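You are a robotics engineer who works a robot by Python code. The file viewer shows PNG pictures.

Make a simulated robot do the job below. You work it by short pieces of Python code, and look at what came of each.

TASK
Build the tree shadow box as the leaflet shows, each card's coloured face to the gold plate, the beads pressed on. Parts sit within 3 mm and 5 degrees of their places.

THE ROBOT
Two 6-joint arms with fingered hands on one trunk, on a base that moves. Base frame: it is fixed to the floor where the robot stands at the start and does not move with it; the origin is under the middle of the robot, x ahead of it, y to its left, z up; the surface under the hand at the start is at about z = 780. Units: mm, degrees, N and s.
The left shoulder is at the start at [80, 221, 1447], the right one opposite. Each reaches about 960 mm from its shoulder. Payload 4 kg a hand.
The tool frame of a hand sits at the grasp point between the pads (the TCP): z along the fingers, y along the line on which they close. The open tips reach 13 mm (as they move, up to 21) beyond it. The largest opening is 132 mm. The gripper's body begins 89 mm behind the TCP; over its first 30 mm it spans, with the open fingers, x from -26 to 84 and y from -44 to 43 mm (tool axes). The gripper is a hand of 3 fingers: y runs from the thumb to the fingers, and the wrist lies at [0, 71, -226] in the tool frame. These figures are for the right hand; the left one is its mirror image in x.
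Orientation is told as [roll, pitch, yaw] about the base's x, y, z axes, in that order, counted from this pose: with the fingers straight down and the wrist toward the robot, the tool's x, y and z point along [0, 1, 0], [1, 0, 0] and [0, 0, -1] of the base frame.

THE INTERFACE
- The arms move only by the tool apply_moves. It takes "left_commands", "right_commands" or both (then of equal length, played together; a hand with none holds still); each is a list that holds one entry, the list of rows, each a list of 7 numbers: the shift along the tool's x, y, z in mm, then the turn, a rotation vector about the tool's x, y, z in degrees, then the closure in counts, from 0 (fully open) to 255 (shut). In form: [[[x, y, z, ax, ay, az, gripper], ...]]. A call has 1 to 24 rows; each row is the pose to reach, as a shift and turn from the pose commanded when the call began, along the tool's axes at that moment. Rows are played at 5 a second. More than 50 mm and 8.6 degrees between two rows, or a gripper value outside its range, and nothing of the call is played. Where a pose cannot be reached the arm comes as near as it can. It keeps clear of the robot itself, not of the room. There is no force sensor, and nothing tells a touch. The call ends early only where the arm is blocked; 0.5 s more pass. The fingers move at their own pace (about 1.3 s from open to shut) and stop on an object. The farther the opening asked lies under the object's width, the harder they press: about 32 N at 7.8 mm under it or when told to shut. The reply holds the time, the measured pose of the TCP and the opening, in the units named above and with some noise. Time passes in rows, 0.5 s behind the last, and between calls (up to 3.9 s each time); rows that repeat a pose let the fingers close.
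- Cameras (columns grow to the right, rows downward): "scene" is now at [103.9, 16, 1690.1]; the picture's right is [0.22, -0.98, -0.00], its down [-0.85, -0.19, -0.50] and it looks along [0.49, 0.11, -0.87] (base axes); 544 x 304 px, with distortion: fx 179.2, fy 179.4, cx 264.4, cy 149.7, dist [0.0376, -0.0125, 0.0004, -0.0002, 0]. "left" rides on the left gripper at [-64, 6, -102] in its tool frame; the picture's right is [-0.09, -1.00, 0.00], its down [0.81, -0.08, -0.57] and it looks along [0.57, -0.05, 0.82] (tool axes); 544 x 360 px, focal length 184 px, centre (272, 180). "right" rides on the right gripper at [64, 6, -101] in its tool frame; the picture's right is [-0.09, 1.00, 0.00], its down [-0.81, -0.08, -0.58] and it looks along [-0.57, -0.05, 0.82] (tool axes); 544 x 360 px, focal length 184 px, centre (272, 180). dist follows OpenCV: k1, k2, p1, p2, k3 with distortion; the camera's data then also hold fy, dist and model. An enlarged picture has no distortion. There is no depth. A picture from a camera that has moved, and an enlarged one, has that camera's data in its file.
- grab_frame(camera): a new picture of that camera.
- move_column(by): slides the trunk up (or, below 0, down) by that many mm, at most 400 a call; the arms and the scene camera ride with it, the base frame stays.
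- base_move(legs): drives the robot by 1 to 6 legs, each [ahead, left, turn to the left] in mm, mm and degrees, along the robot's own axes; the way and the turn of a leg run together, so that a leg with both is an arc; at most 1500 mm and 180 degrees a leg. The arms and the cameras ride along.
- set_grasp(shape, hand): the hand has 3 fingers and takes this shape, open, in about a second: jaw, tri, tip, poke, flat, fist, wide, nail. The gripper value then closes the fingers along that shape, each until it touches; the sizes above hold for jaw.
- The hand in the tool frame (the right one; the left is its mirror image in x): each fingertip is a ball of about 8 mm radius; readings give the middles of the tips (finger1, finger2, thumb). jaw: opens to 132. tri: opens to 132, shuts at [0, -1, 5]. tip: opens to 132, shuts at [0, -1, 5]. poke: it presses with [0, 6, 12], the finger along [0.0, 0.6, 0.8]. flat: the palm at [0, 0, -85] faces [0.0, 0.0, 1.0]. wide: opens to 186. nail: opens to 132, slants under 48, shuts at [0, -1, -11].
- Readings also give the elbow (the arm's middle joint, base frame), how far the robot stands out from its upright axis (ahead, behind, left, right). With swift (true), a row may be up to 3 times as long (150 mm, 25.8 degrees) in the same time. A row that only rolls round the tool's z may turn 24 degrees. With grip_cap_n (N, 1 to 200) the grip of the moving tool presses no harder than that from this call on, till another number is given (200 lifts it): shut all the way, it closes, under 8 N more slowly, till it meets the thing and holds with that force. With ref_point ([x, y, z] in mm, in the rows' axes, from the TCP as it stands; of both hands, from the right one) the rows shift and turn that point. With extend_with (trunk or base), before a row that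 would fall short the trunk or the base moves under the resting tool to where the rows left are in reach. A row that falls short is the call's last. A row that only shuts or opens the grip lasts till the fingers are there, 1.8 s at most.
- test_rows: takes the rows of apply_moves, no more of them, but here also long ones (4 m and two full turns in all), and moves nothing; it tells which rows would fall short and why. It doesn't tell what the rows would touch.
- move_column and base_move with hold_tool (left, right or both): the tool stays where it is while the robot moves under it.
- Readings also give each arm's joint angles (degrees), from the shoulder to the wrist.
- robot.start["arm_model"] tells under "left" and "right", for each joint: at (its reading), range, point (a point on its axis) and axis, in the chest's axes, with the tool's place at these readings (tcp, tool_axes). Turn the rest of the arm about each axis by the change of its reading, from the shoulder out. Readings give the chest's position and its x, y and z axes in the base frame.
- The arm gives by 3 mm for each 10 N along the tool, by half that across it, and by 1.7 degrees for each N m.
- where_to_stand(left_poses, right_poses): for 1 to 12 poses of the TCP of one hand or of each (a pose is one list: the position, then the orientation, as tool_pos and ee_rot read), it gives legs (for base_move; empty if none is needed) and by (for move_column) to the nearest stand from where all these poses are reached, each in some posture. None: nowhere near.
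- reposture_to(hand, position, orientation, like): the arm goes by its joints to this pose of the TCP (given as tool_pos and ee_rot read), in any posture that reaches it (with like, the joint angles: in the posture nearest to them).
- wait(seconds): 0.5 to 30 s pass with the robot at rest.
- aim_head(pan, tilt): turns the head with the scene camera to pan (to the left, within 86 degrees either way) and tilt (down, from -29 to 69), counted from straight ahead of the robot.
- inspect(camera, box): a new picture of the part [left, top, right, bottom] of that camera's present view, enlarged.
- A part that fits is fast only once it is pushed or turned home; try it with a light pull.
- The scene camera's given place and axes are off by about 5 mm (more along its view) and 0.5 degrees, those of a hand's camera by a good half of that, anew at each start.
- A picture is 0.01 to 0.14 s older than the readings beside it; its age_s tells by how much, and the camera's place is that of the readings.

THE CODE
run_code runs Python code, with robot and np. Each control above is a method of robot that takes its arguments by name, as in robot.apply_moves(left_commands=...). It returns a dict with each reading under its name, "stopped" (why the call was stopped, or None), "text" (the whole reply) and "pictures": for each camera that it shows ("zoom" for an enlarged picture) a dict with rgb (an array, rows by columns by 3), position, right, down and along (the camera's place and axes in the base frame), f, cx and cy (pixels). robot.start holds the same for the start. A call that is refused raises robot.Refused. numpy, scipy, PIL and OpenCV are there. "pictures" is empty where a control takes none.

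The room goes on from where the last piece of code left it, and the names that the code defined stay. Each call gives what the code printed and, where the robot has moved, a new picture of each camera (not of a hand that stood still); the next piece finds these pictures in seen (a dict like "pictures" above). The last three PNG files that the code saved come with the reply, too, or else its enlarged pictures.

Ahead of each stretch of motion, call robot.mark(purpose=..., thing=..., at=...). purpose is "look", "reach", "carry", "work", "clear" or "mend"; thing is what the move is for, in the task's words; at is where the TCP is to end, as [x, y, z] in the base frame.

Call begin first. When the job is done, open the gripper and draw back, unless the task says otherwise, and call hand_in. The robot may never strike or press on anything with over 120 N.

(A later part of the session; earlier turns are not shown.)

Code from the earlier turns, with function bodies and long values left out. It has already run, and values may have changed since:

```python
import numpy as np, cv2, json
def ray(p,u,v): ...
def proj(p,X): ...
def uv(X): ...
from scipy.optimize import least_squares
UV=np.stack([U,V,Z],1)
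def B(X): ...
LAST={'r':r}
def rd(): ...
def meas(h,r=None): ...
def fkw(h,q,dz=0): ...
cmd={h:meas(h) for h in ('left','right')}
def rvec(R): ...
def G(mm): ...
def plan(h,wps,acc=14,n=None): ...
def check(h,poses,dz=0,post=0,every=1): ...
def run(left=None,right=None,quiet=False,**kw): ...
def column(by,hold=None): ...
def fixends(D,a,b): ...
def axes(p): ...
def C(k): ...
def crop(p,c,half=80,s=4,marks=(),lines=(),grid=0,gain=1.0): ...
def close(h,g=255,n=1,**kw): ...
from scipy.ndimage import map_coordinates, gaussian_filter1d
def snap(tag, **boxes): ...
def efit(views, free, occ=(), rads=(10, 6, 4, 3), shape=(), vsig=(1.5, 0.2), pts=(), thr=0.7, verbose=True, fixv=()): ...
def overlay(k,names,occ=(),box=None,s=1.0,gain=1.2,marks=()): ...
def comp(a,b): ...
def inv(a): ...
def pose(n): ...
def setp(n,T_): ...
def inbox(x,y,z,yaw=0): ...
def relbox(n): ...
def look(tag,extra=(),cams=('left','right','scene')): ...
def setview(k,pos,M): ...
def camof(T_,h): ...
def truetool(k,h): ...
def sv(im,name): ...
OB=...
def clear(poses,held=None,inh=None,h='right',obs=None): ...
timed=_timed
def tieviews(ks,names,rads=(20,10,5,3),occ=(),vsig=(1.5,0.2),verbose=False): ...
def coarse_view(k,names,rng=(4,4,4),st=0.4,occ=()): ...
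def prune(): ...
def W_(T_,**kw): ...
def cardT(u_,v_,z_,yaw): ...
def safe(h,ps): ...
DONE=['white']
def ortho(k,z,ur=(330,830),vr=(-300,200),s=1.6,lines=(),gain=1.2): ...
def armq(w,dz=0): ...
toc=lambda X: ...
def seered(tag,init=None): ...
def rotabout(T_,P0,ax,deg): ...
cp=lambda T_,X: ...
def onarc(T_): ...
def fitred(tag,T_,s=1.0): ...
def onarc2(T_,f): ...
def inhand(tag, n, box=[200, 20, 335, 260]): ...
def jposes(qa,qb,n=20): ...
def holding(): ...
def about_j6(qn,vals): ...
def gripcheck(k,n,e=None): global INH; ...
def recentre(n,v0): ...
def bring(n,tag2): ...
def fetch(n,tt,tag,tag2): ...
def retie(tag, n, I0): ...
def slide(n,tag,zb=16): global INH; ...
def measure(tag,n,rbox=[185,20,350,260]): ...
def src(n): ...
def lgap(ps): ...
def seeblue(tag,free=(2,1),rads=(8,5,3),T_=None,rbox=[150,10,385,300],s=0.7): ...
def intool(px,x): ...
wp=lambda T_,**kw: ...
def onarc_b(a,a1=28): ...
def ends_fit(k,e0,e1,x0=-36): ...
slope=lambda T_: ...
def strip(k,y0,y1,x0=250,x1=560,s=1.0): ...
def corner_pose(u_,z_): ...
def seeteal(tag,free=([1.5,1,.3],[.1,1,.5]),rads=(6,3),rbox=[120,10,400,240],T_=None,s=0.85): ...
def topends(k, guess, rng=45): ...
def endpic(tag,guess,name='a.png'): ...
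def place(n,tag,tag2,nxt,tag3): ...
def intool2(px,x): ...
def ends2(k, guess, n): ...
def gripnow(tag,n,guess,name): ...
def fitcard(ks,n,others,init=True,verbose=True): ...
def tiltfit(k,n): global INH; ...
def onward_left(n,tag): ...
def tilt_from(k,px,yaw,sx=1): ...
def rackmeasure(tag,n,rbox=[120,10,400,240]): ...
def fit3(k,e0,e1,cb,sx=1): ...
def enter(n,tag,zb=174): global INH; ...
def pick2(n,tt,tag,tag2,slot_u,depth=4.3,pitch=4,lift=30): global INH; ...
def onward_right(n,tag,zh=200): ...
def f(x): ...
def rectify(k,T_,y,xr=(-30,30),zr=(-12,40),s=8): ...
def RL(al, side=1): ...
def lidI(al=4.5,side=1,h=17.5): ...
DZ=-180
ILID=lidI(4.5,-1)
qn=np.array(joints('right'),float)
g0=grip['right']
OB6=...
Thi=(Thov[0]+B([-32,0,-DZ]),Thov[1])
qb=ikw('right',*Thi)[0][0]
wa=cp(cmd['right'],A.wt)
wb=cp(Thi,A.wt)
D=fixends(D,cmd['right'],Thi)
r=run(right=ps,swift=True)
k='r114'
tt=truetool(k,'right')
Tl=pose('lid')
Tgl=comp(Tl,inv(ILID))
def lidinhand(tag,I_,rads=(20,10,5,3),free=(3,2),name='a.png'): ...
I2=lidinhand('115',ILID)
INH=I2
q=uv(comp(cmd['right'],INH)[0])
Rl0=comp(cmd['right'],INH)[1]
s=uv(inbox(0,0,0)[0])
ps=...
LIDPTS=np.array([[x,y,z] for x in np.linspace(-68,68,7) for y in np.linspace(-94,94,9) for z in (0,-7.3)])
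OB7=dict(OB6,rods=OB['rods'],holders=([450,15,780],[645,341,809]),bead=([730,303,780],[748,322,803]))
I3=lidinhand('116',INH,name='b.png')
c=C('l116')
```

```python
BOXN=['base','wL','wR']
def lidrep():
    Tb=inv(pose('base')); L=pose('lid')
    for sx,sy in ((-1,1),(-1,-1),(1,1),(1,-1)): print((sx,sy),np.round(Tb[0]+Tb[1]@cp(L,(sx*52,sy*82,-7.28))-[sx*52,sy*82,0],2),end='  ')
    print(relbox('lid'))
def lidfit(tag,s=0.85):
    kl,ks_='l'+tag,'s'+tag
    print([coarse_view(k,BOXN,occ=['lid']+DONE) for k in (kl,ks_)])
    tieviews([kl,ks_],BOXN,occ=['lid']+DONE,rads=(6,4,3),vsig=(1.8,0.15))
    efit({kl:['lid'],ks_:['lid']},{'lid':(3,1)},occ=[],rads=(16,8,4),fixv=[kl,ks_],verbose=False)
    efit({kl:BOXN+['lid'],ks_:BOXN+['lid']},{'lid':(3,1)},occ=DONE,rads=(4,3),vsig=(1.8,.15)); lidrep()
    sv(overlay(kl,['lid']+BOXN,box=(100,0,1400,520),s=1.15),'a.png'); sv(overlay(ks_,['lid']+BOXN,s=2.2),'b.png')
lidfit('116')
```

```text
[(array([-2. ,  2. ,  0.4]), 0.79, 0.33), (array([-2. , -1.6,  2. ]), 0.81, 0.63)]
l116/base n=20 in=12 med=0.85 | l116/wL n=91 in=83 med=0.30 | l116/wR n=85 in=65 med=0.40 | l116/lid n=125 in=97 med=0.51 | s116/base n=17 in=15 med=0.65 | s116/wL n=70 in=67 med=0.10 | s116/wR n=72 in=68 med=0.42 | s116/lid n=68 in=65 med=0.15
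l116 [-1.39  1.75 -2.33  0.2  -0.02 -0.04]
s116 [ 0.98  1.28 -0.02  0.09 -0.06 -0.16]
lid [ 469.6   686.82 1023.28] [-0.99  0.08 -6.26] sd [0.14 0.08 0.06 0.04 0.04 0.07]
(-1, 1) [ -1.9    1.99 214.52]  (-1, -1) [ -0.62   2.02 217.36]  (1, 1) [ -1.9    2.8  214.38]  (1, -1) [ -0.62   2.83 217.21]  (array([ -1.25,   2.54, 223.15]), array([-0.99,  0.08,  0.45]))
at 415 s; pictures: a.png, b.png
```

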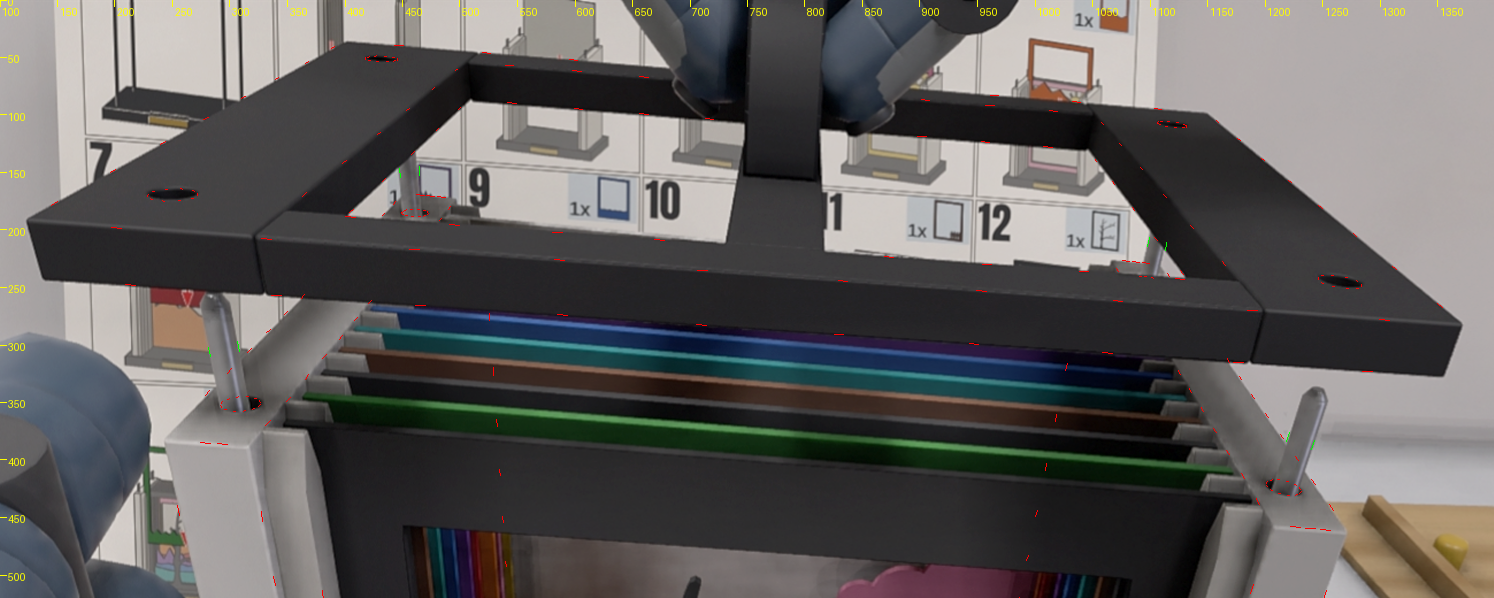

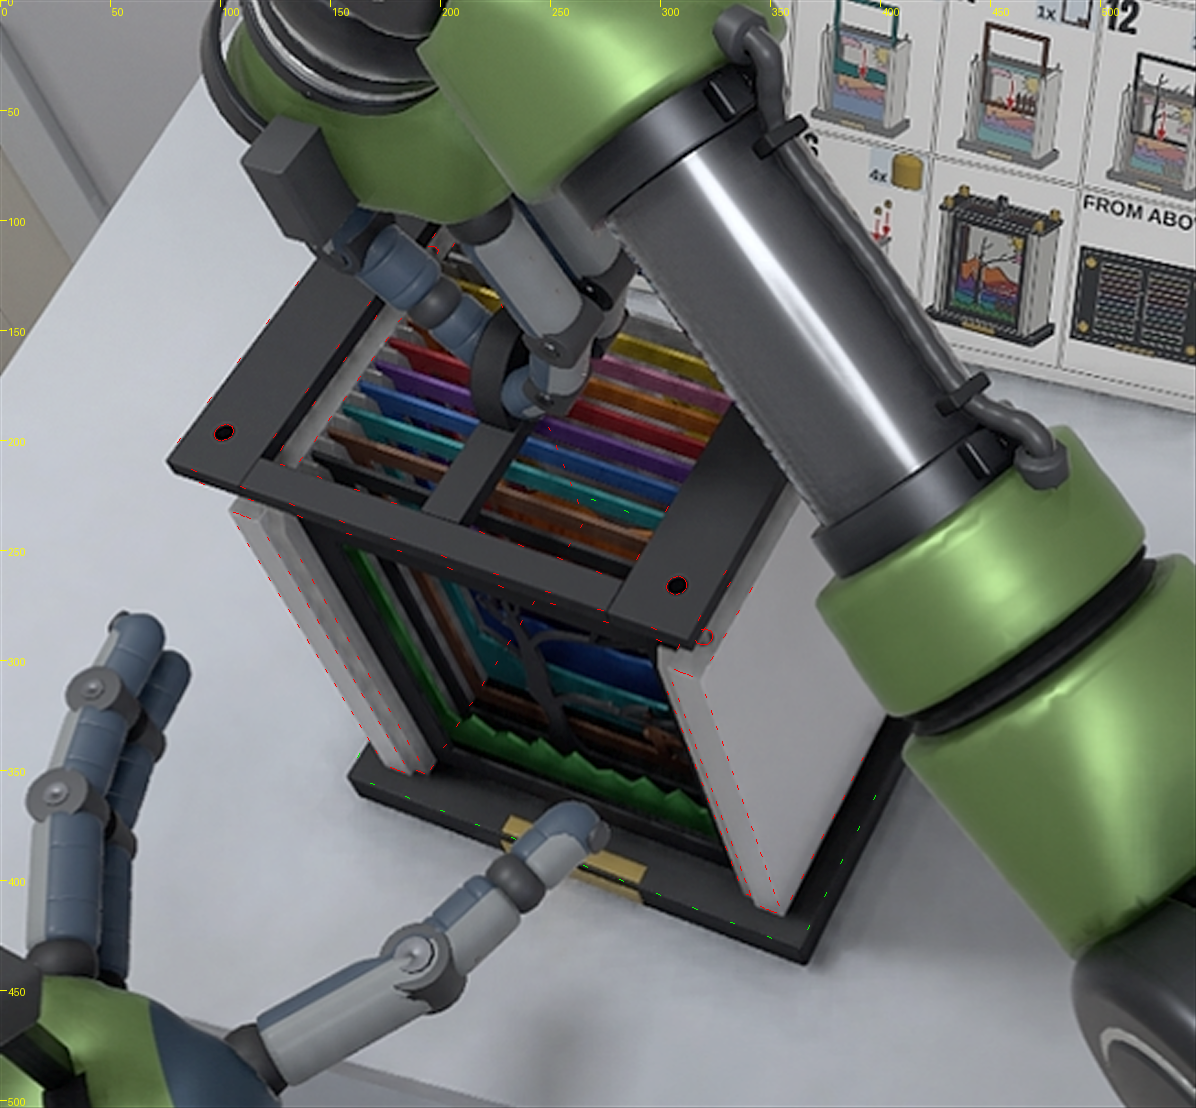

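```python
efit({k:BOXN+['lid'] for k in ('l116','s116')},{'lid':(3,1),'wL':([1,.5,.05],[.1,.25,.3]),'wR':([1,.5,.05],[.1,.25,.3])},occ=DONE,rads=(5,3),vsig=(1.8,.15)); lidrep(); print(relbox('wL'),relbox('wR'))
cl_=C('l116'); print([np.round(proj(cl_,inbox(-52,sy*82,207)[0])[0],1) for sy in (1,-1)])
sv(np.hstack([crop(cl_,np.round(proj(cl_,inbox(-52,sy*82,200)[0])[0]),(60,70),5,grid=20,marks=[(proj(cl_,inbox(-52,sy*82,z_)[0])[0],'red') for z_ in (207,200,191)]) for sy in (1,-1)]),'c.png')
INH=I3; cmd['right']=comp(pose('lid'),inv(INH))
ps=plan('right',[W_(inbox(0,0,216.8),v=5)],acc=4); safe('right',ps); run(right=ps)
setp('lid',comp(cmd['right'],INH)); prune(); look('117',cams=('left','scene'))
def lidfit(tag,prev,s=0.85):
    kl,ks_='l'+tag,'s'+tag
    for k in 'ls': c=C(k+prev); setview(k+tag,c['position'],axes(c))
    tieviews([kl,ks_],BOXN,occ=['lid']+DONE,rads=(5,3),vsig=(1.8,0.15))
    efit({kl:['lid'],ks_:['lid']},{'lid':(3,1)},occ=[],rads=(16,8,4),fixv=[kl,ks_],verbose=False)
    efit({kl:BOXN+['lid'],ks_:BOXN+['lid']},{'lid':(3,1)},occ=DONE,rads=(4,3),vsig=(1.8,.15)); lidrep()
    sv(overlay(kl,['lid']+BOXN,box=(100,0,1400,520),s=1.15),'a.png')
lidfit('117','116')
```

```text
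l116/base n=20 in=18 med=0.39 | l116/wL n=91 in=85 med=0.29 | l116/wR n=85 in=68 med=0.40 | l116/lid n=125 in=95 med=0.51 | s116/base n=16 in=12 med=0.24 | s116/wL n=72 in=70 med=0.08 | s116/wR n=70 in=68 med=0.37 | s116/lid n=68 in=65 med=0.14
l116 [-2.04  1.06 -2.01  0.08  0.11  0.05]
s116 [ 0.24  0.75  0.54  0.02 -0.01  0.02]
lid [ 470.13  686.72 1023.2 ] [-0.99  0.18 -6.44] sd [0.24 0.14 0.09 0.04 0.07 0.09]
wL [481.18 764.88 990.89] [  0.04  -0.08 173.44] sd [0.24 0.13 0.05 0.04 0.08 0.09]
wR [462.16 602.6  990.94] [-0.03  0.08 -6.8 ] sd [0.23 0.17 0.05 0.04 0.08 0.13]
(-1, 1) [ -1.13   2.12 214.53]  (-1, -1) [ -0.36   2.15 217.37]  (1, 1) [ -1.13   2.6  214.2 ]  (1, -1) [ -0.36   2.63 217.04]  (array([ -0.72,   2.5 , 223.06]), array([-0.99,  0.18,  0.27]))
(array([  1.12,  81.42, 190.75]), array([   0.04,   -0.08, -179.85])) (array([  1.2 , -81.97, 190.8 ]), array([-0.03,  0.08, -0.09]))
[array([285.5, 261.4]), array([1245.2,  345. ])]
right uv [ 471.64  683.88 1036.1 ] err [ 1.96 -1.13 -1.69] rot err [-0.08 -0.06  0.25] open 8.2 q [-32.6  33.9  89.8  13.7 -90.1 159. ]
t 415.7 chest z 1399.4 stopped None
l117/base n=18 in=18 med=0.41 | l117/wL n=82 in=74 med=0.23 | l117/wR n=91 in=76 med=0.42 | l117/lid n=123 in=95 med=0.49 | s117/base n=17 in=13 med=0.24 | s117/wL n=68 in=64 med=0.06 | s117/wR n=59 in=56 med=0.38 | s117/lid n=67 in=56 med=0.16
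l117 [-2.03  1.21 -2.01  0.11  0.11  0.08]
s117 [ 0.54  1.1   0.96  0.03 -0.03  0.03]
lid [ 470.19  682.83 1016.38] [-0.33 -0.49 -6.29] sd [0.14 0.07 0.06 0.04 0.04 0.07]
(-1, 1) [ -0.73  -1.77 208.05]  (-1, -1) [  0.46  -1.77 208.98]  (1, 1) [ -0.74  -1.02 208.94]  (1, -1) [  0.45  -1.01 209.88]  (array([ -0.2 ,  -1.35, 216.24]), array([-0.33, -0.49,  0.42]))
at 416 s; pictures: scene, right, c.png, a.png
```

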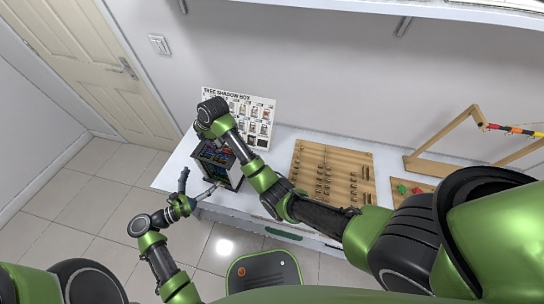

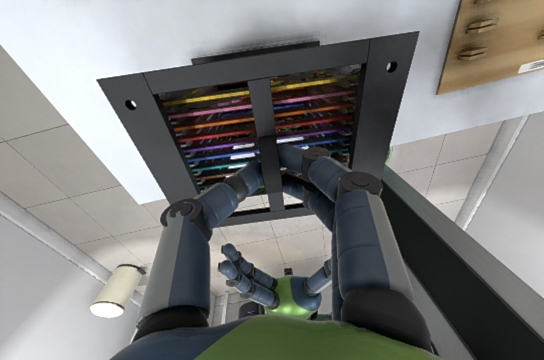

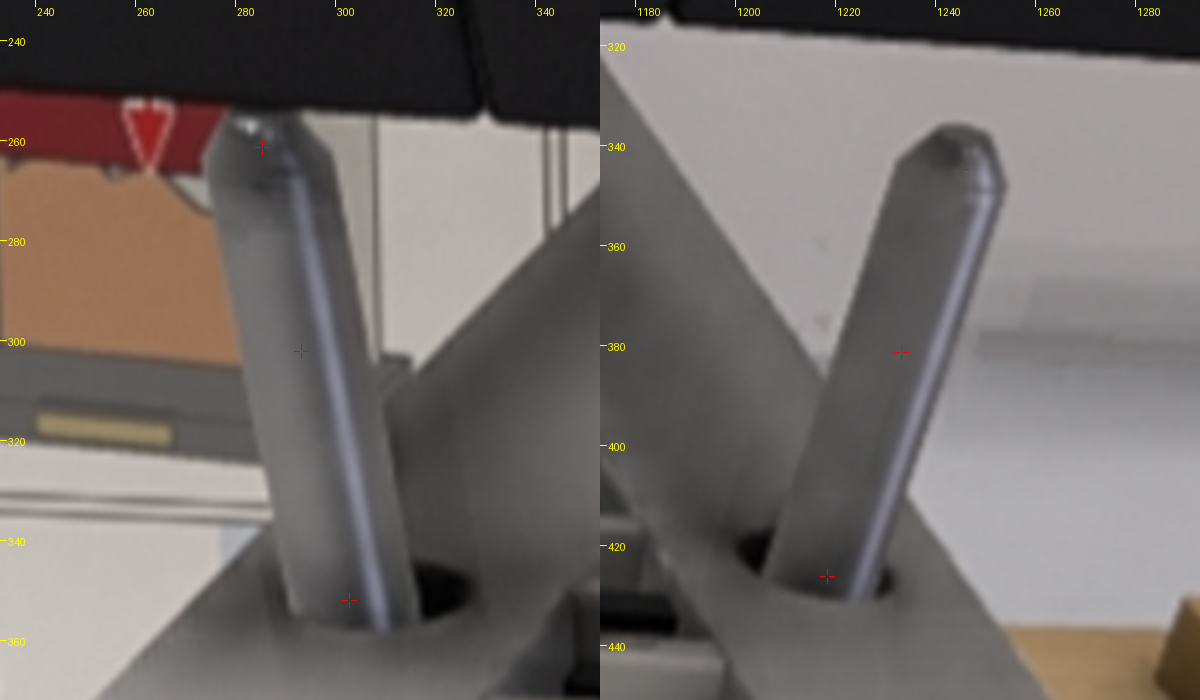

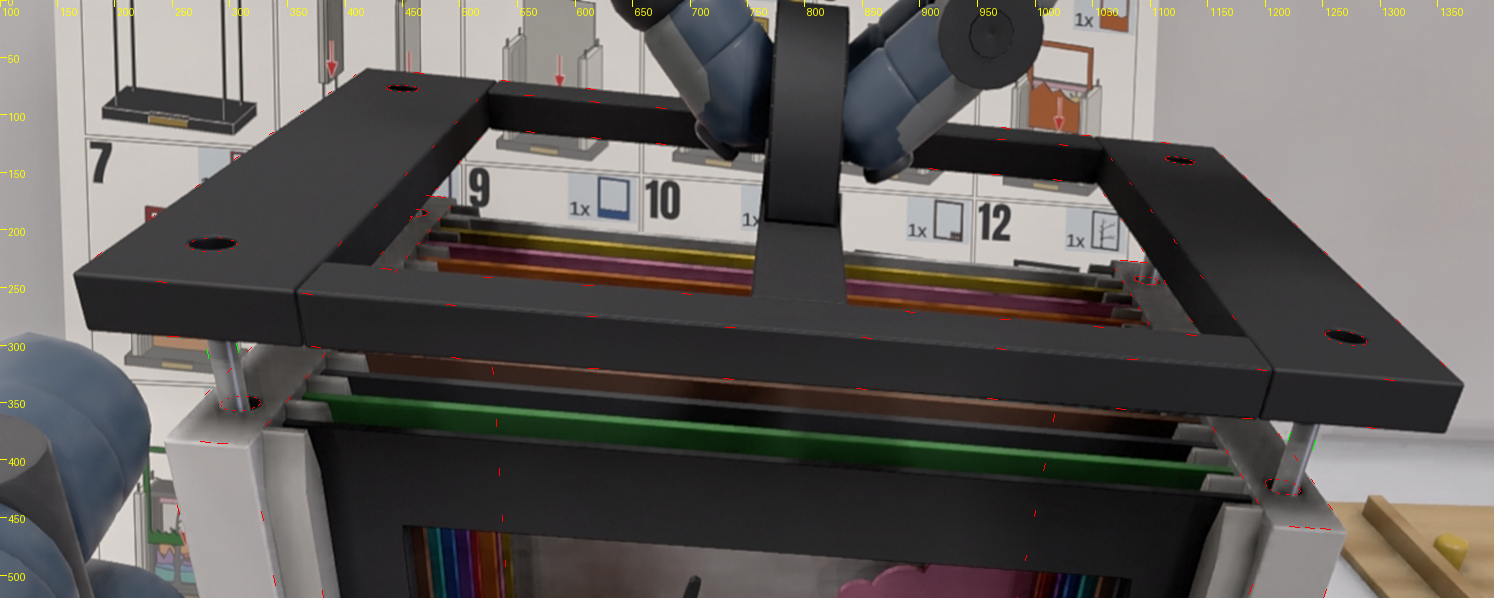

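```python
cmd['right']=comp(pose('lid'),inv(INH))
ps=plan('right',[W_(inbox(0,-0.3,216.2),v=3,r=0.6),W_(inbox(0,-0.3,207.5),v=4)],acc=4); safe('right',ps); run(right=ps)
setp('lid',comp(cmd['right'],INH)); prune(); look('118',cams=('left','scene')); lidfit('118','117'); print(rd()['right_fingertips'])
```

```text
right uv [ 471.37  684.53 1029.9 ] err [ 1.72 -0.18  1.41] rot err [ 0.39  0.38 -0.19] open 8.3 q [-32.4  33.4  89.3  14.1 -89.  159.5]
t 417.0 chest z 1399.4 stopped None
l118/base n=16 in=15 med=0.38 | l118/wL n=64 in=58 med=0.18 | l118/wR n=76 in=65 med=0.40 | l118/lid n=121 in=94 med=0.48 | s118/base n=16 in=13 med=0.24 | s118/wL n=59 in=57 med=0.07 | s118/wR n=59 in=57 med=0.37 | s118/lid n=67 in=63 med=0.13
l118 [-2.03  1.17 -1.92  0.1   0.11  0.06]
s118 [ 0.3   0.68  0.73  0.01 -0.01  0.01]
lid [ 469.69  683.3  1008.79] [-0.21 -0.09 -6.68] sd [0.14 0.08 0.07 0.04 0.04 0.07]
(-1, 1) [ -0.78  -1.   200.99]  (-1, -1) [ -0.7  -1.  201.6]  (1, 1) [ -0.78  -0.95 201.15]  (1, -1) [ -0.7   -0.95 201.76]  (array([ -0.75,  -0.95, 208.65]), array([-0.21, -0.09,  0.03]))
[[11.9, 10.9, 5.2], [-11.8, 12.1, 5.5], [-0.2, -10.5, 3.0]]
at 417 s; pictures: scene, right, a.png
```

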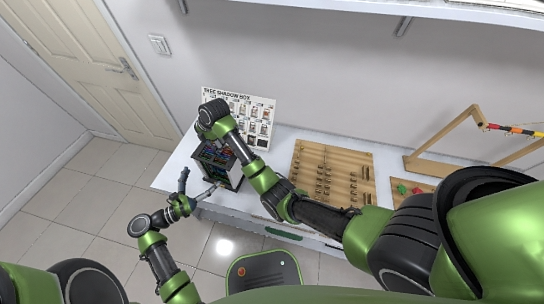

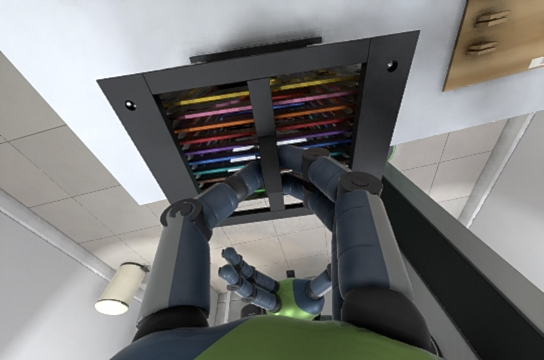

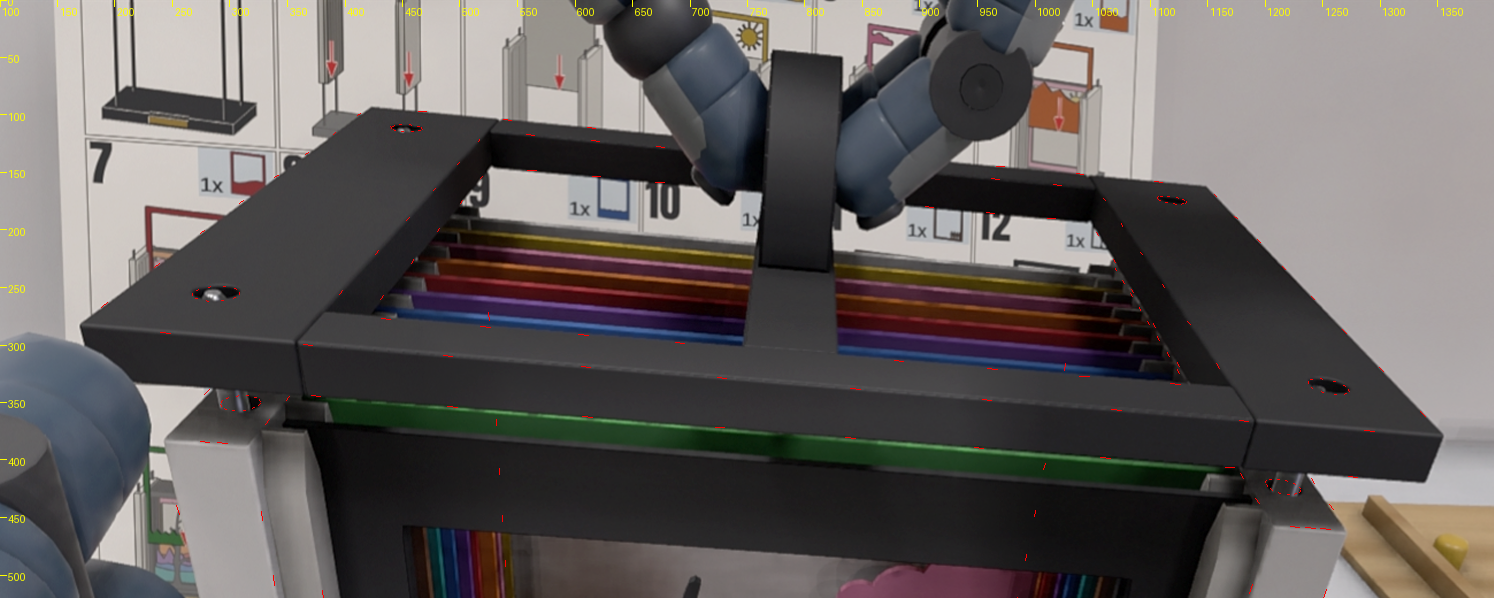

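```python
cmd['right']=comp(pose('lid'),inv(INH))
ps=plan('right',[W_(inbox(-0.2,-0.3,197.2),v=5)],acc=4); safe('right',ps); run(right=ps,quiet=True)
robot.mark(purpose='clear',thing='lid',at=[float(x) for x in cmd['right'][0]+[0,0,40]])
close('right',G(28))
setp('lid',inbox(-0.3,-0.4,198.1)); prune(); look('119',cams=('left','scene')); lidfit('119','118'); print(rd()['right_fingertips'])
sv(overlay('l119',[],s=0.8),'b.png')
```

```text
right uv [ 469.6   684.59 1017.  ] err [ 0.15 -0.14 -1.19] rot err [ 0.83  0.61 -0.31] open 29.0 q [-32.2  32.5  88.8  14.5 -87.3 159.1]
t 419.2 chest z 1399.4 stopped None
l119/base n=20 in=19 med=0.46 | l119/wL n=48 in=48 med=0.21 | l119/wR n=50 in=49 med=0.31 | l119/lid n=114 in=81 med=0.52 | s119/base n=18 in=13 med=0.32 | s119/wL n=56 in=51 med=0.07 | s119/wR n=55 in=51 med=0.37 | s119/lid n=67 in=65 med=0.14
l119 [-2.11  1.13 -2.12  0.1   0.12  0.07]
s119 [ 0.26  0.6   0.61  0.01 -0.01  0.02]
lid [469.77 683.46 998.77] [-0.   -0.07 -6.71] sd [0.15 0.08 0.17 0.05 0.06 0.07]
(-1, 1) [ -0.69  -0.77 191.28]  (-1, -1) [ -0.69  -0.77 191.29]  (1, 1) [ -0.69  -0.77 191.42]  (1, -1) [ -0.69  -0.77 191.42]  (array([ -0.7 ,  -0.77, 198.63]), array([-0.  , -0.07, -0.  ]))
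[[12.3, 21.1, 5.4], [-11.5, 22.4, 4.8], [-0.5, -23.0, 3.9]]
at 419 s; pictures: scene, right, a.png, b.png
```

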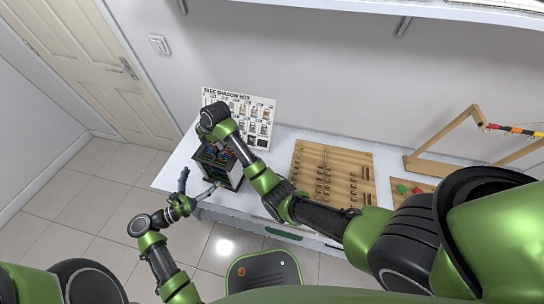

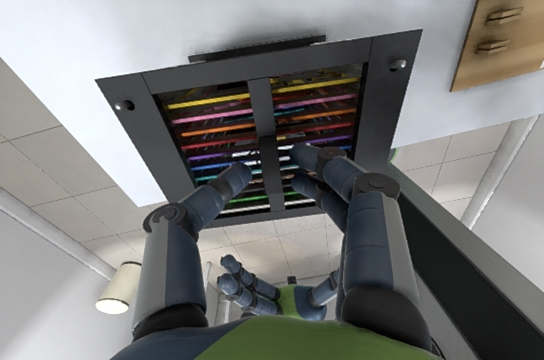

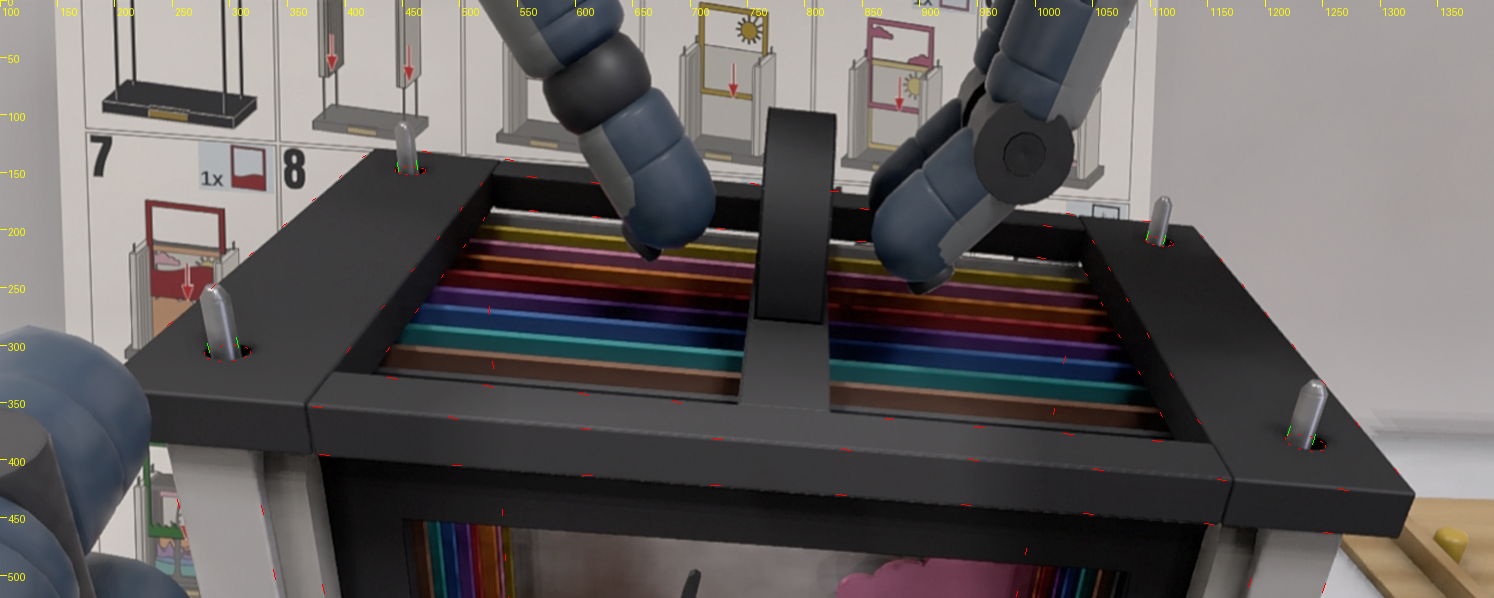

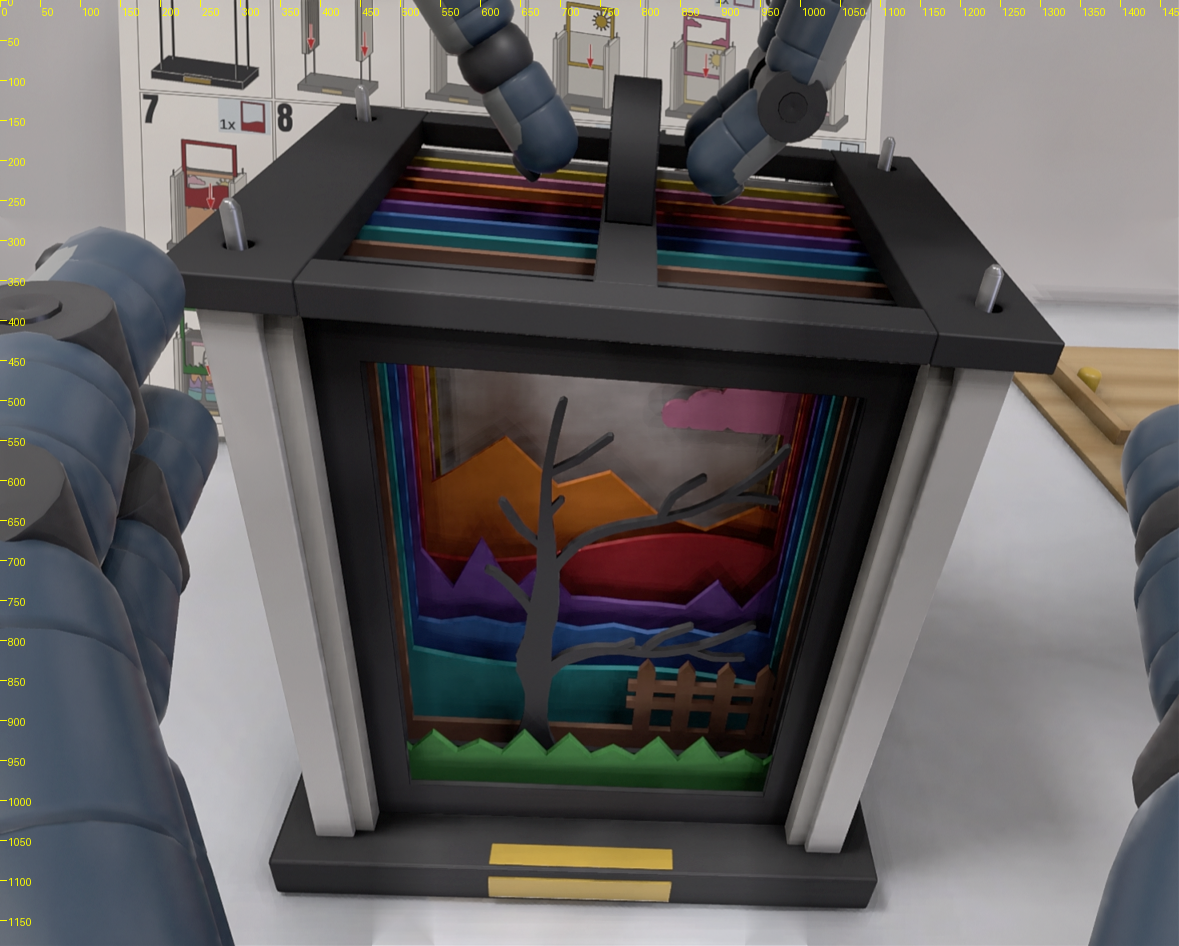

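```python
BEAD={'b1':B([739,313,785.4]),'b2':B([416,128,785.4]),'b3':B([420,-30,785.4]),'b4':B([786,-55,785.4])}
ims=[]
for k,b in (('r114','b1'),('r115','b1'),('r102','b1'),('l84','b1'),('r114','b2'),('r107b','b2'),('r92','b2'),('r107b','b4'),('l107b','b2'),('l107b','b3'),('l107b','b4'),('s114','b3')):
    c=C(k); X=BEAD[b]+[0,0,9]; q=proj(c,X)[0]; d=(X-c['position'])@c['along']; h=int(max(20,c['f']*19/d))
    try: im=crop(c,np.round(q),(h,h),180/h,grid=50,marks=[(proj(c,BEAD[b])[0],'red'),(proj(c,BEAD[b]+[0,0,18])[0],'cyan')]); im=cv2.resize(im,(360,360))
    except Exception as e: im=np.zeros((360,360,3),np.uint8)
    cv2.putText(im,k+' '+b,(100,350),cv2.FONT_HERSHEY_SIMPLEX,0.7,(255,255,0),2); ims.append(im)
sv(np.vstack([np.hstack(ims[i:i+4]) for i in (0,4,8)]),'a.png')
```

```text
at 419 s; pictures: a.png
```

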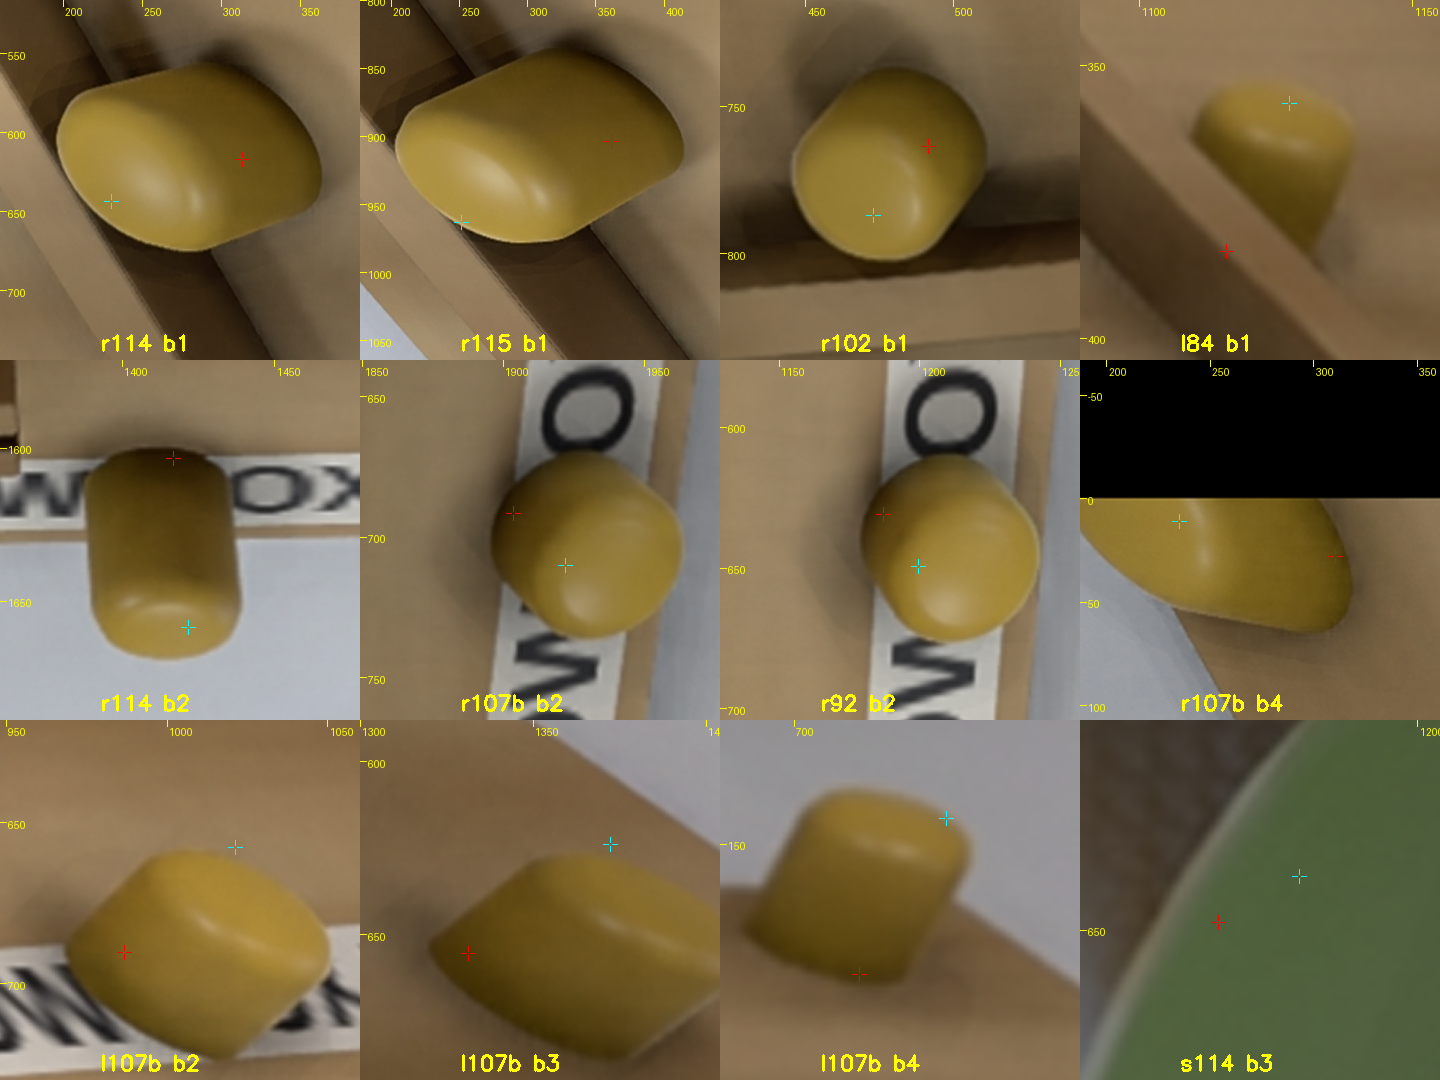

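```python
from scipy.spatial import ConvexHull
BS=dict(R=7.8,H=16.,rho=3.,cb=0.8)
def beadpts(s=BS):
    prof=[(s['R']-s['cb'],0),(s['R'],s['cb'])]+[(s['R']-s['rho']+s['rho']*np.cos(a),s['H']-s['rho']+s['rho']*np.sin(a)) for a in np.linspace(0,np.pi/2,6)]
    an=np.linspace(0,2*np.pi,48,endpoint=False); return np.array([[r_*np.cos(a),r_*np.sin(a),z_] for r_,z_ in prof for a in an])
def goldness(im):
    im=im.astype(np.float32)+4; return (im[...,1]-im[...,2])/(im[...,1]+im[...,2])
def beadedge(k,X,thr=None,show=None):
    c=C(k); q=proj(c,X)[0]; d=(X-c['position'])@c['along']; h=int(c['f']*26/d*np.linalg.norm(X-c['position'])/d); x0,y0=max(0,int(q[0])-h),max(0,int(q[1])-h); im=c['rgb'][y0:int(q[1])+h,x0:int(q[0])+h]
    g=cv2.GaussianBlur(goldness(im),(0,0),1.0); thr=thr or 0.31; m=(g>thr).astype(np.uint8); m=cv2.morphologyEx(m,cv2.MORPH_OPEN,np.ones((3,3),np.uint8))
    nlab,lab,stt,cen=cv2.connectedComponentsWithStats(m); i=1+np.argmax([stt[j,4]/(1+(np.linalg.norm(cen[j]+[x0,y0]-q)/h*3)**4) for j in range(1,nlab)])
    cs_=cv2.findContours((lab==i).astype(np.uint8),cv2.RETR_EXTERNAL,cv2.CHAIN_APPROX_NONE)[0][0][:,0].astype(float); ok=(cs_[:,0]>1)&(cs_[:,1]>1)&(cs_[:,0]<im.shape[1]-2)&(cs_[:,1]<im.shape[0]-2)
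    e=cs_[ok]+[x0,y0]; return e[::max(1,len(e)//70)]
def sdist(c,T_,E,s=BS):
    q=proj(c,beadpts(s)@T_[1].T+T_[0]); eq=ConvexHull(q).equations; return (E@eq[:,:2].T+eq[:,2]).max(1)+0.5
def beadpic(k,T_,E=None,s=BS,size=360):
    c=C(k); X=cp(T_,(0,0,8)); q=proj(c,X)[0]; d=(X-c['position'])@c['along']; h=int(max(20,c['f']*19/d)); Q=proj(c,beadpts(s)@T_[1].T+T_[0]); hv=ConvexHull(Q).vertices
    im=cv2.resize(crop(c,np.round(q),(h,h),size/2/h,grid=50,lines=[([Q[a],Q[b]],'red') for a,b in zip(hv,np.roll(hv,1))]),(size,size)); o=np.round(q)-h
    if E is not None:
        for p in E: cv2.circle(im,tuple(int(v) for v in (p-o+0.5)*size/2/h),1,(0,255,255),-1)
    cv2.putText(im,k,(100,size-10),cv2.FONT_HERSHEY_SIMPLEX,0.7,(255,255,0),2); return im
obs_=[('r114','b1'),('r102','b1'),('r87','b1'),('r85','b1'),('r114','b2'),('r107b','b2'),('r92','b2')]
EE=[beadedge(k,BEAD[b]+[0,0,8]) for k,b in obs_]; cs_=[C(k) for k,b in obs_]
def f(x):
    s=dict(R=x[0],H=x[1],rho=x[2],cb=x[3]); pp={'b1':B([x[4],x[5],x[8]]),'b2':B([x[6],x[7],x[8]])}
    return np.r_[np.concatenate([sdist(c,(pp[b],np.eye(3)),E,s) for (k,b),E,c in zip(obs_,EE,cs_)]),(x[8]-785.4)/0.3,(x[3]-0.8)/0.3]
s=least_squares(f,[7.8,16,3,.8,741,313,413,129,785.4],loss='cauchy',f_scale=1.5,diff_step=1e-4); x=s.x; print(x,np.median(np.abs(s.fun)))
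BS.update(R=x[0],H=x[1],rho=x[2],cb=x[3]); BEAD['b1']=B([x[4],x[5],x[8]]); BEAD['b2']=B([x[6],x[7],x[8]])
ims=[beadpic(k,(BEAD[b],np.eye(3)),E) for (k,b),E in zip(obs_,EE)]; ims.append(ims[0]*0); sv(np.vstack([np.hstack(ims[:4]),np.hstack(ims[4:])]),'a.png')
```

```text
[  7.45  13.87  -0.    -0.28 740.51 312.05 410.59 129.99 785.24] 2.0573160349116506
at 419 s; pictures: a.png
```

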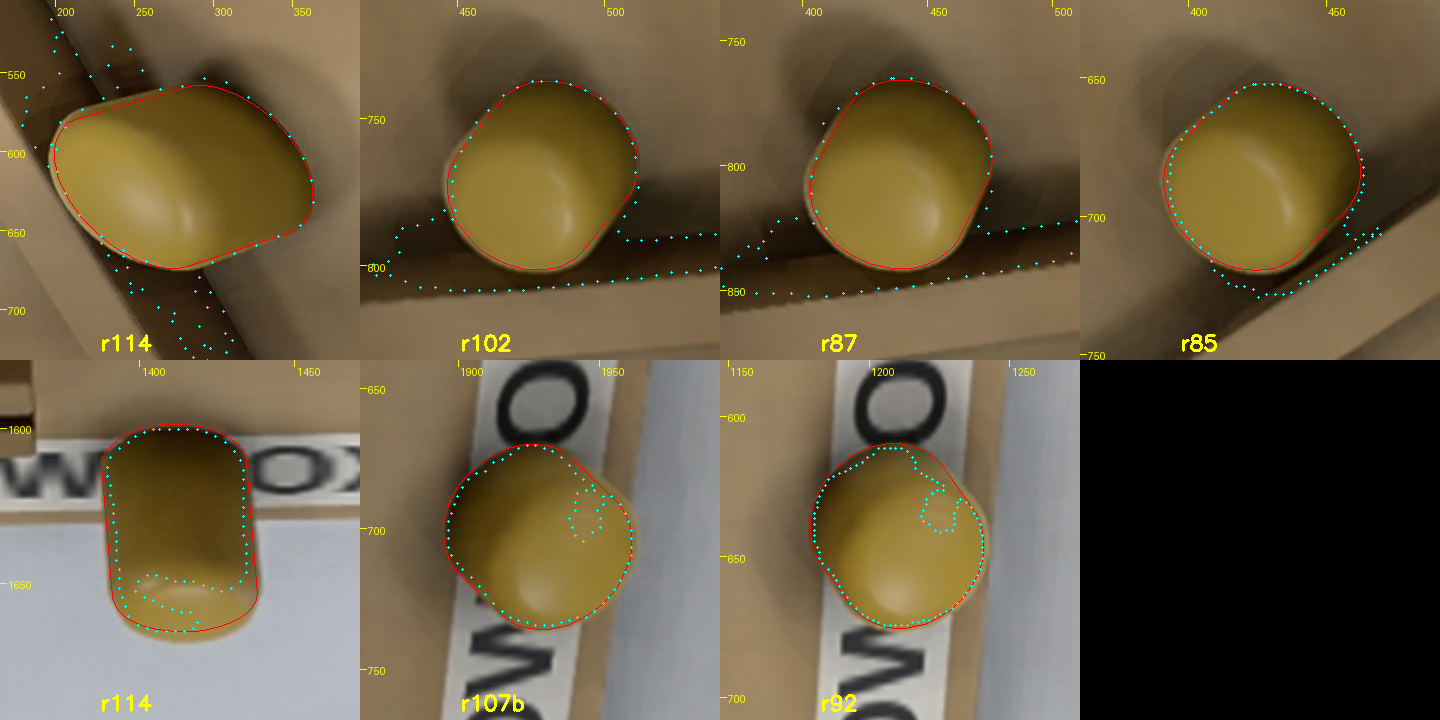

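```python
def hullsamples(c,T_,s=BS,n=56):
    Q=proj(c,beadpts(s)@T_[1].T+T_[0]); hv=ConvexHull(Q).vertices; Pq=np.vstack([Q[hv],Q[hv[:1]]]); L=np.r_[0,np.cumsum(np.linalg.norm(np.diff(Pq,axis=0),axis=1))]
    t=np.linspace(0,L[-1],n,endpoint=False); at=lambda t:np.stack([np.interp(t%L[-1],L,Pq[:,i]) for i in (0,1)],1); q=at(t); d=at(t+2)-at(t-2); d/=np.linalg.norm(d,axis=1)[:,None]; nn=np.stack([d[:,1],-d[:,0]],1)
    nn*=np.sign(((q-q.mean(0))*nn).sum(1))[:,None]; return q,nn
def beadedge(k,T_,rad,s=BS,mask=None):
    c=C(k); q,nn=hullsamples(c,T_,s); ss=np.arange(-rad-2,rad+2.01,0.25); G_=q[:,None]+nn[:,None]*ss[None,:,None]; H_,W0_=c['rgb'].shape[:2]
    x0,y0=np.maximum(0,G_.reshape(-1,2).min(0).astype(int)-3); x1,y1=G_.reshape(-1,2).max(0).astype(int)+4; im=np.sqrt(c['rgb'][y0:y1,x0:x1].astype(np.float32)+2)*12
    pr=np.stack([map_coordinates(im[...,i],[G_[...,1]-y0,G_[...,0]-x0],order=1,mode='nearest') for i in range(3)],-1); pr=gaussian_filter1d(pr,3,axis=1)
    dp=np.gradient(pr,axis=1)*4; gold=-(dp[...,0]*.5+dp[...,1]*.5-dp[...,2]); g=np.linalg.norm(dp,axis=2)*0.5+np.maximum(gold,0)*1.5
    g[:,np.abs(ss)>rad]=0; j=np.argmax(g*np.exp(-(ss/rad)**2*0.4),1); st_=g[np.arange(len(q)),j]; E=q+nn*ss[j][:,None]
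    ok=(st_>2.5)&(np.abs(ss[j])<rad-0.2)&(E[:,0]>3)&(E[:,1]>3)&(E[:,0]<W0_-4)&(E[:,1]<H_-4)
    if mask is not None: ok&=mask(q)
    return E[ok]
def sdist(c,T_,E,s=BS):
    q=proj(c,beadpts(s)@T_[1].T+T_[0]); eq=ConvexHull(q).equations; return (E@eq[:,:2].T+eq[:,2]).max(1)
BS.update(R=7.8,H=15.5,rho=2.5,cb=0.3); x=np.array([7.8,15.5,2.5,.3,740.5,312.2,410.6,130,785.3]+[0]*14)
for rad in (6,4,3):
    pp={'b1':np.array([x[4],x[5],x[8]]),'b2':np.array([x[6],x[7],x[8]])}
    EE=[beadedge(k,(B(pp[b]+[*x[9+2*i:11+2*i],0]),np.eye(3)),rad) for i,(k,b) in enumerate(obs_)]
    def f(x):
        s=dict(R=x[0],H=x[1],rho=x[2],cb=x[3]); pp={'b1':np.array([x[4],x[5],x[8]]),'b2':np.array([x[6],x[7],x[8]])}
        return np.r_[np.concatenate([sdist(c,(B(pp[b]+[*x[9+2*i:11+2*i],0]),np.eye(3)),E,s) for i,((k,b),E,c) in enumerate(zip(obs_,EE,cs_))]),(x[8]-785.3)/0.3,(x[3]-0.3)/0.3,x[9:]/0.3]
    s=least_squares(lambda d:f(x+d),np.zeros(len(x)),loss='cauchy',f_scale=1.0,method='trf',jac='3-point',diff_step=None); x=x+s.x; BS.update(R=x[0],H=x[1],rho=x[2],cb=x[3]); print(x,np.median(np.abs(s.fun)))
BEAD['b1']=B([x[4],x[5],x[8]]); BEAD['b2']=B([x[6],x[7],x[8]])
ims=[beadpic(k,(BEAD[b]+B([*x[9+2*i:11+2*i],0]),np.eye(3)),E) for i,((k,b),E) in enumerate(zip(obs_,EE))]; ims.append(ims[0]*0); sv(np.vstack([np.hstack(ims[:4]),np.hstack(ims[4:])]),'a.png')
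```

```text
[  7.91  15.98   3.57   0.   740.64 312.1  410.43 129.96 785.4    0.03   0.01  -0.03   0.03   0.08  -0.04  -0.1   -0.01   0.01   0.02  -0.1   -0.04   0.11
   0.03] 0.3894400436528258
[  7.91  15.92   3.43   0.01 740.64 312.07 410.43 129.96 785.4    0.05   0.    -0.02   0.03   0.07  -0.04  -0.11   0.01   0.    -0.    -0.12  -0.03   0.11
   0.03] 0.3470374871990316
[  7.91  15.91   3.42   0.02 740.63 312.07 410.43 129.95 785.4    0.05   0.    -0.02   0.02   0.06  -0.04  -0.11   0.02  -0.    -0.01  -0.11  -0.03   0.12
   0.04] 0.2690896774361704
at 419 s; pictures: a.png
```

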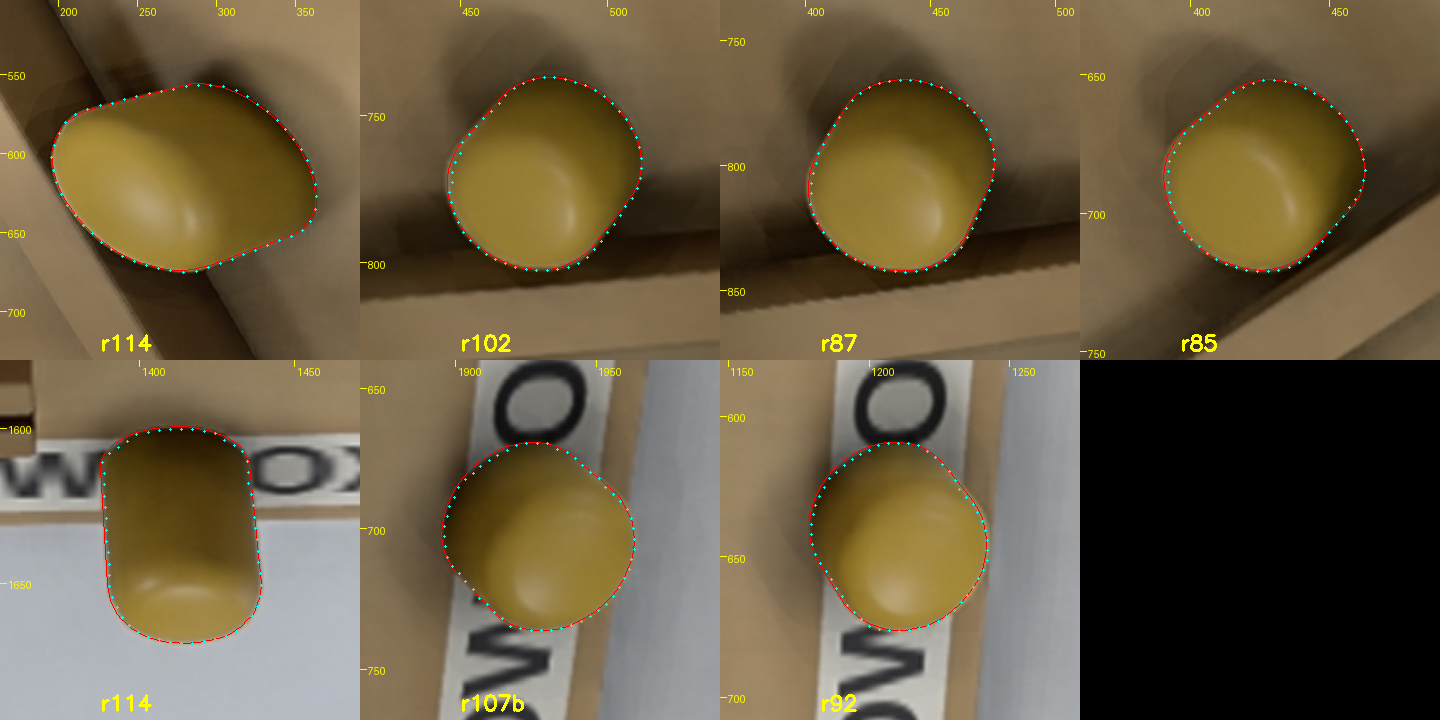

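```python
c1,c2=C('r114'),C('r115')
sv(np.hstack([crop(c1,(300,800),(260,260),1.5,grid=50,gain=1.5),crop(C('r102'),(560,790),(260,130),1.5,grid=50,gain=1.5).repeat(2,0)[:780]]),'a.png')
sv(np.hstack([ortho(k,797,ur=(660,820),vr=(280,370),s=5,gain=1.5) for k in ('r114','r102','r85')]),'b.png')
for k in ('s72','s73','s107b'):
    if k=='s107b': tieviews(['s107b'],[],rads=()) if False else None
    c=C(k)
    for b,X in (('b3',B([417,-30,785.4])),('b4',B([786,-50,785.4])),('b2',BEAD['b2']),('b1',BEAD['b1'])):
        try:
            T_=X.copy()
            for rad in (7,4,3):
                E=beadedge(k,(T_,np.eye(3)),rad); s=least_squares(lambda d:sdist(c,(T_+B([*d,0]),np.eye(3)),E),[0,0],loss='cauchy',f_scale=.7); T_=T_+B([*s.x,0])
            print(k,b,uv(T_),len(E),np.median(np.abs(s.fun)).round(2))
        except Exception as e: print(k,b,'-')
```

```text
s72 b3 [413.45 -30.19 785.4 ] 56 0.23
s72 b4 [792.22 -57.81 785.4 ] 56 0.22
s72 b2 [410.4  130.22 785.4 ] 56 0.25
s72 b1 [741.26 312.17 785.4 ] 43 0.31
s73 b3 [413.07 -30.18 785.4 ] 56 0.23
s73 b4 [792.3  -57.84 785.4 ] 56 0.21
s73 b2 [410.04 130.2  785.4 ] 56 0.25
s73 b1 [741.08 312.22 785.4 ] 56 0.36
s107b b3 [413.58 -24.67 785.4 ] 23 0.42
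s107b b4 [786.94 -52.89 785.4 ] 26 0.32
s107b b2 [409.24 130.4  785.4 ] 56 0.28
s107b b1 [739.95 313.15 785.4 ] 56 0.21
at 419 s; pictures: a.png, b.png
```

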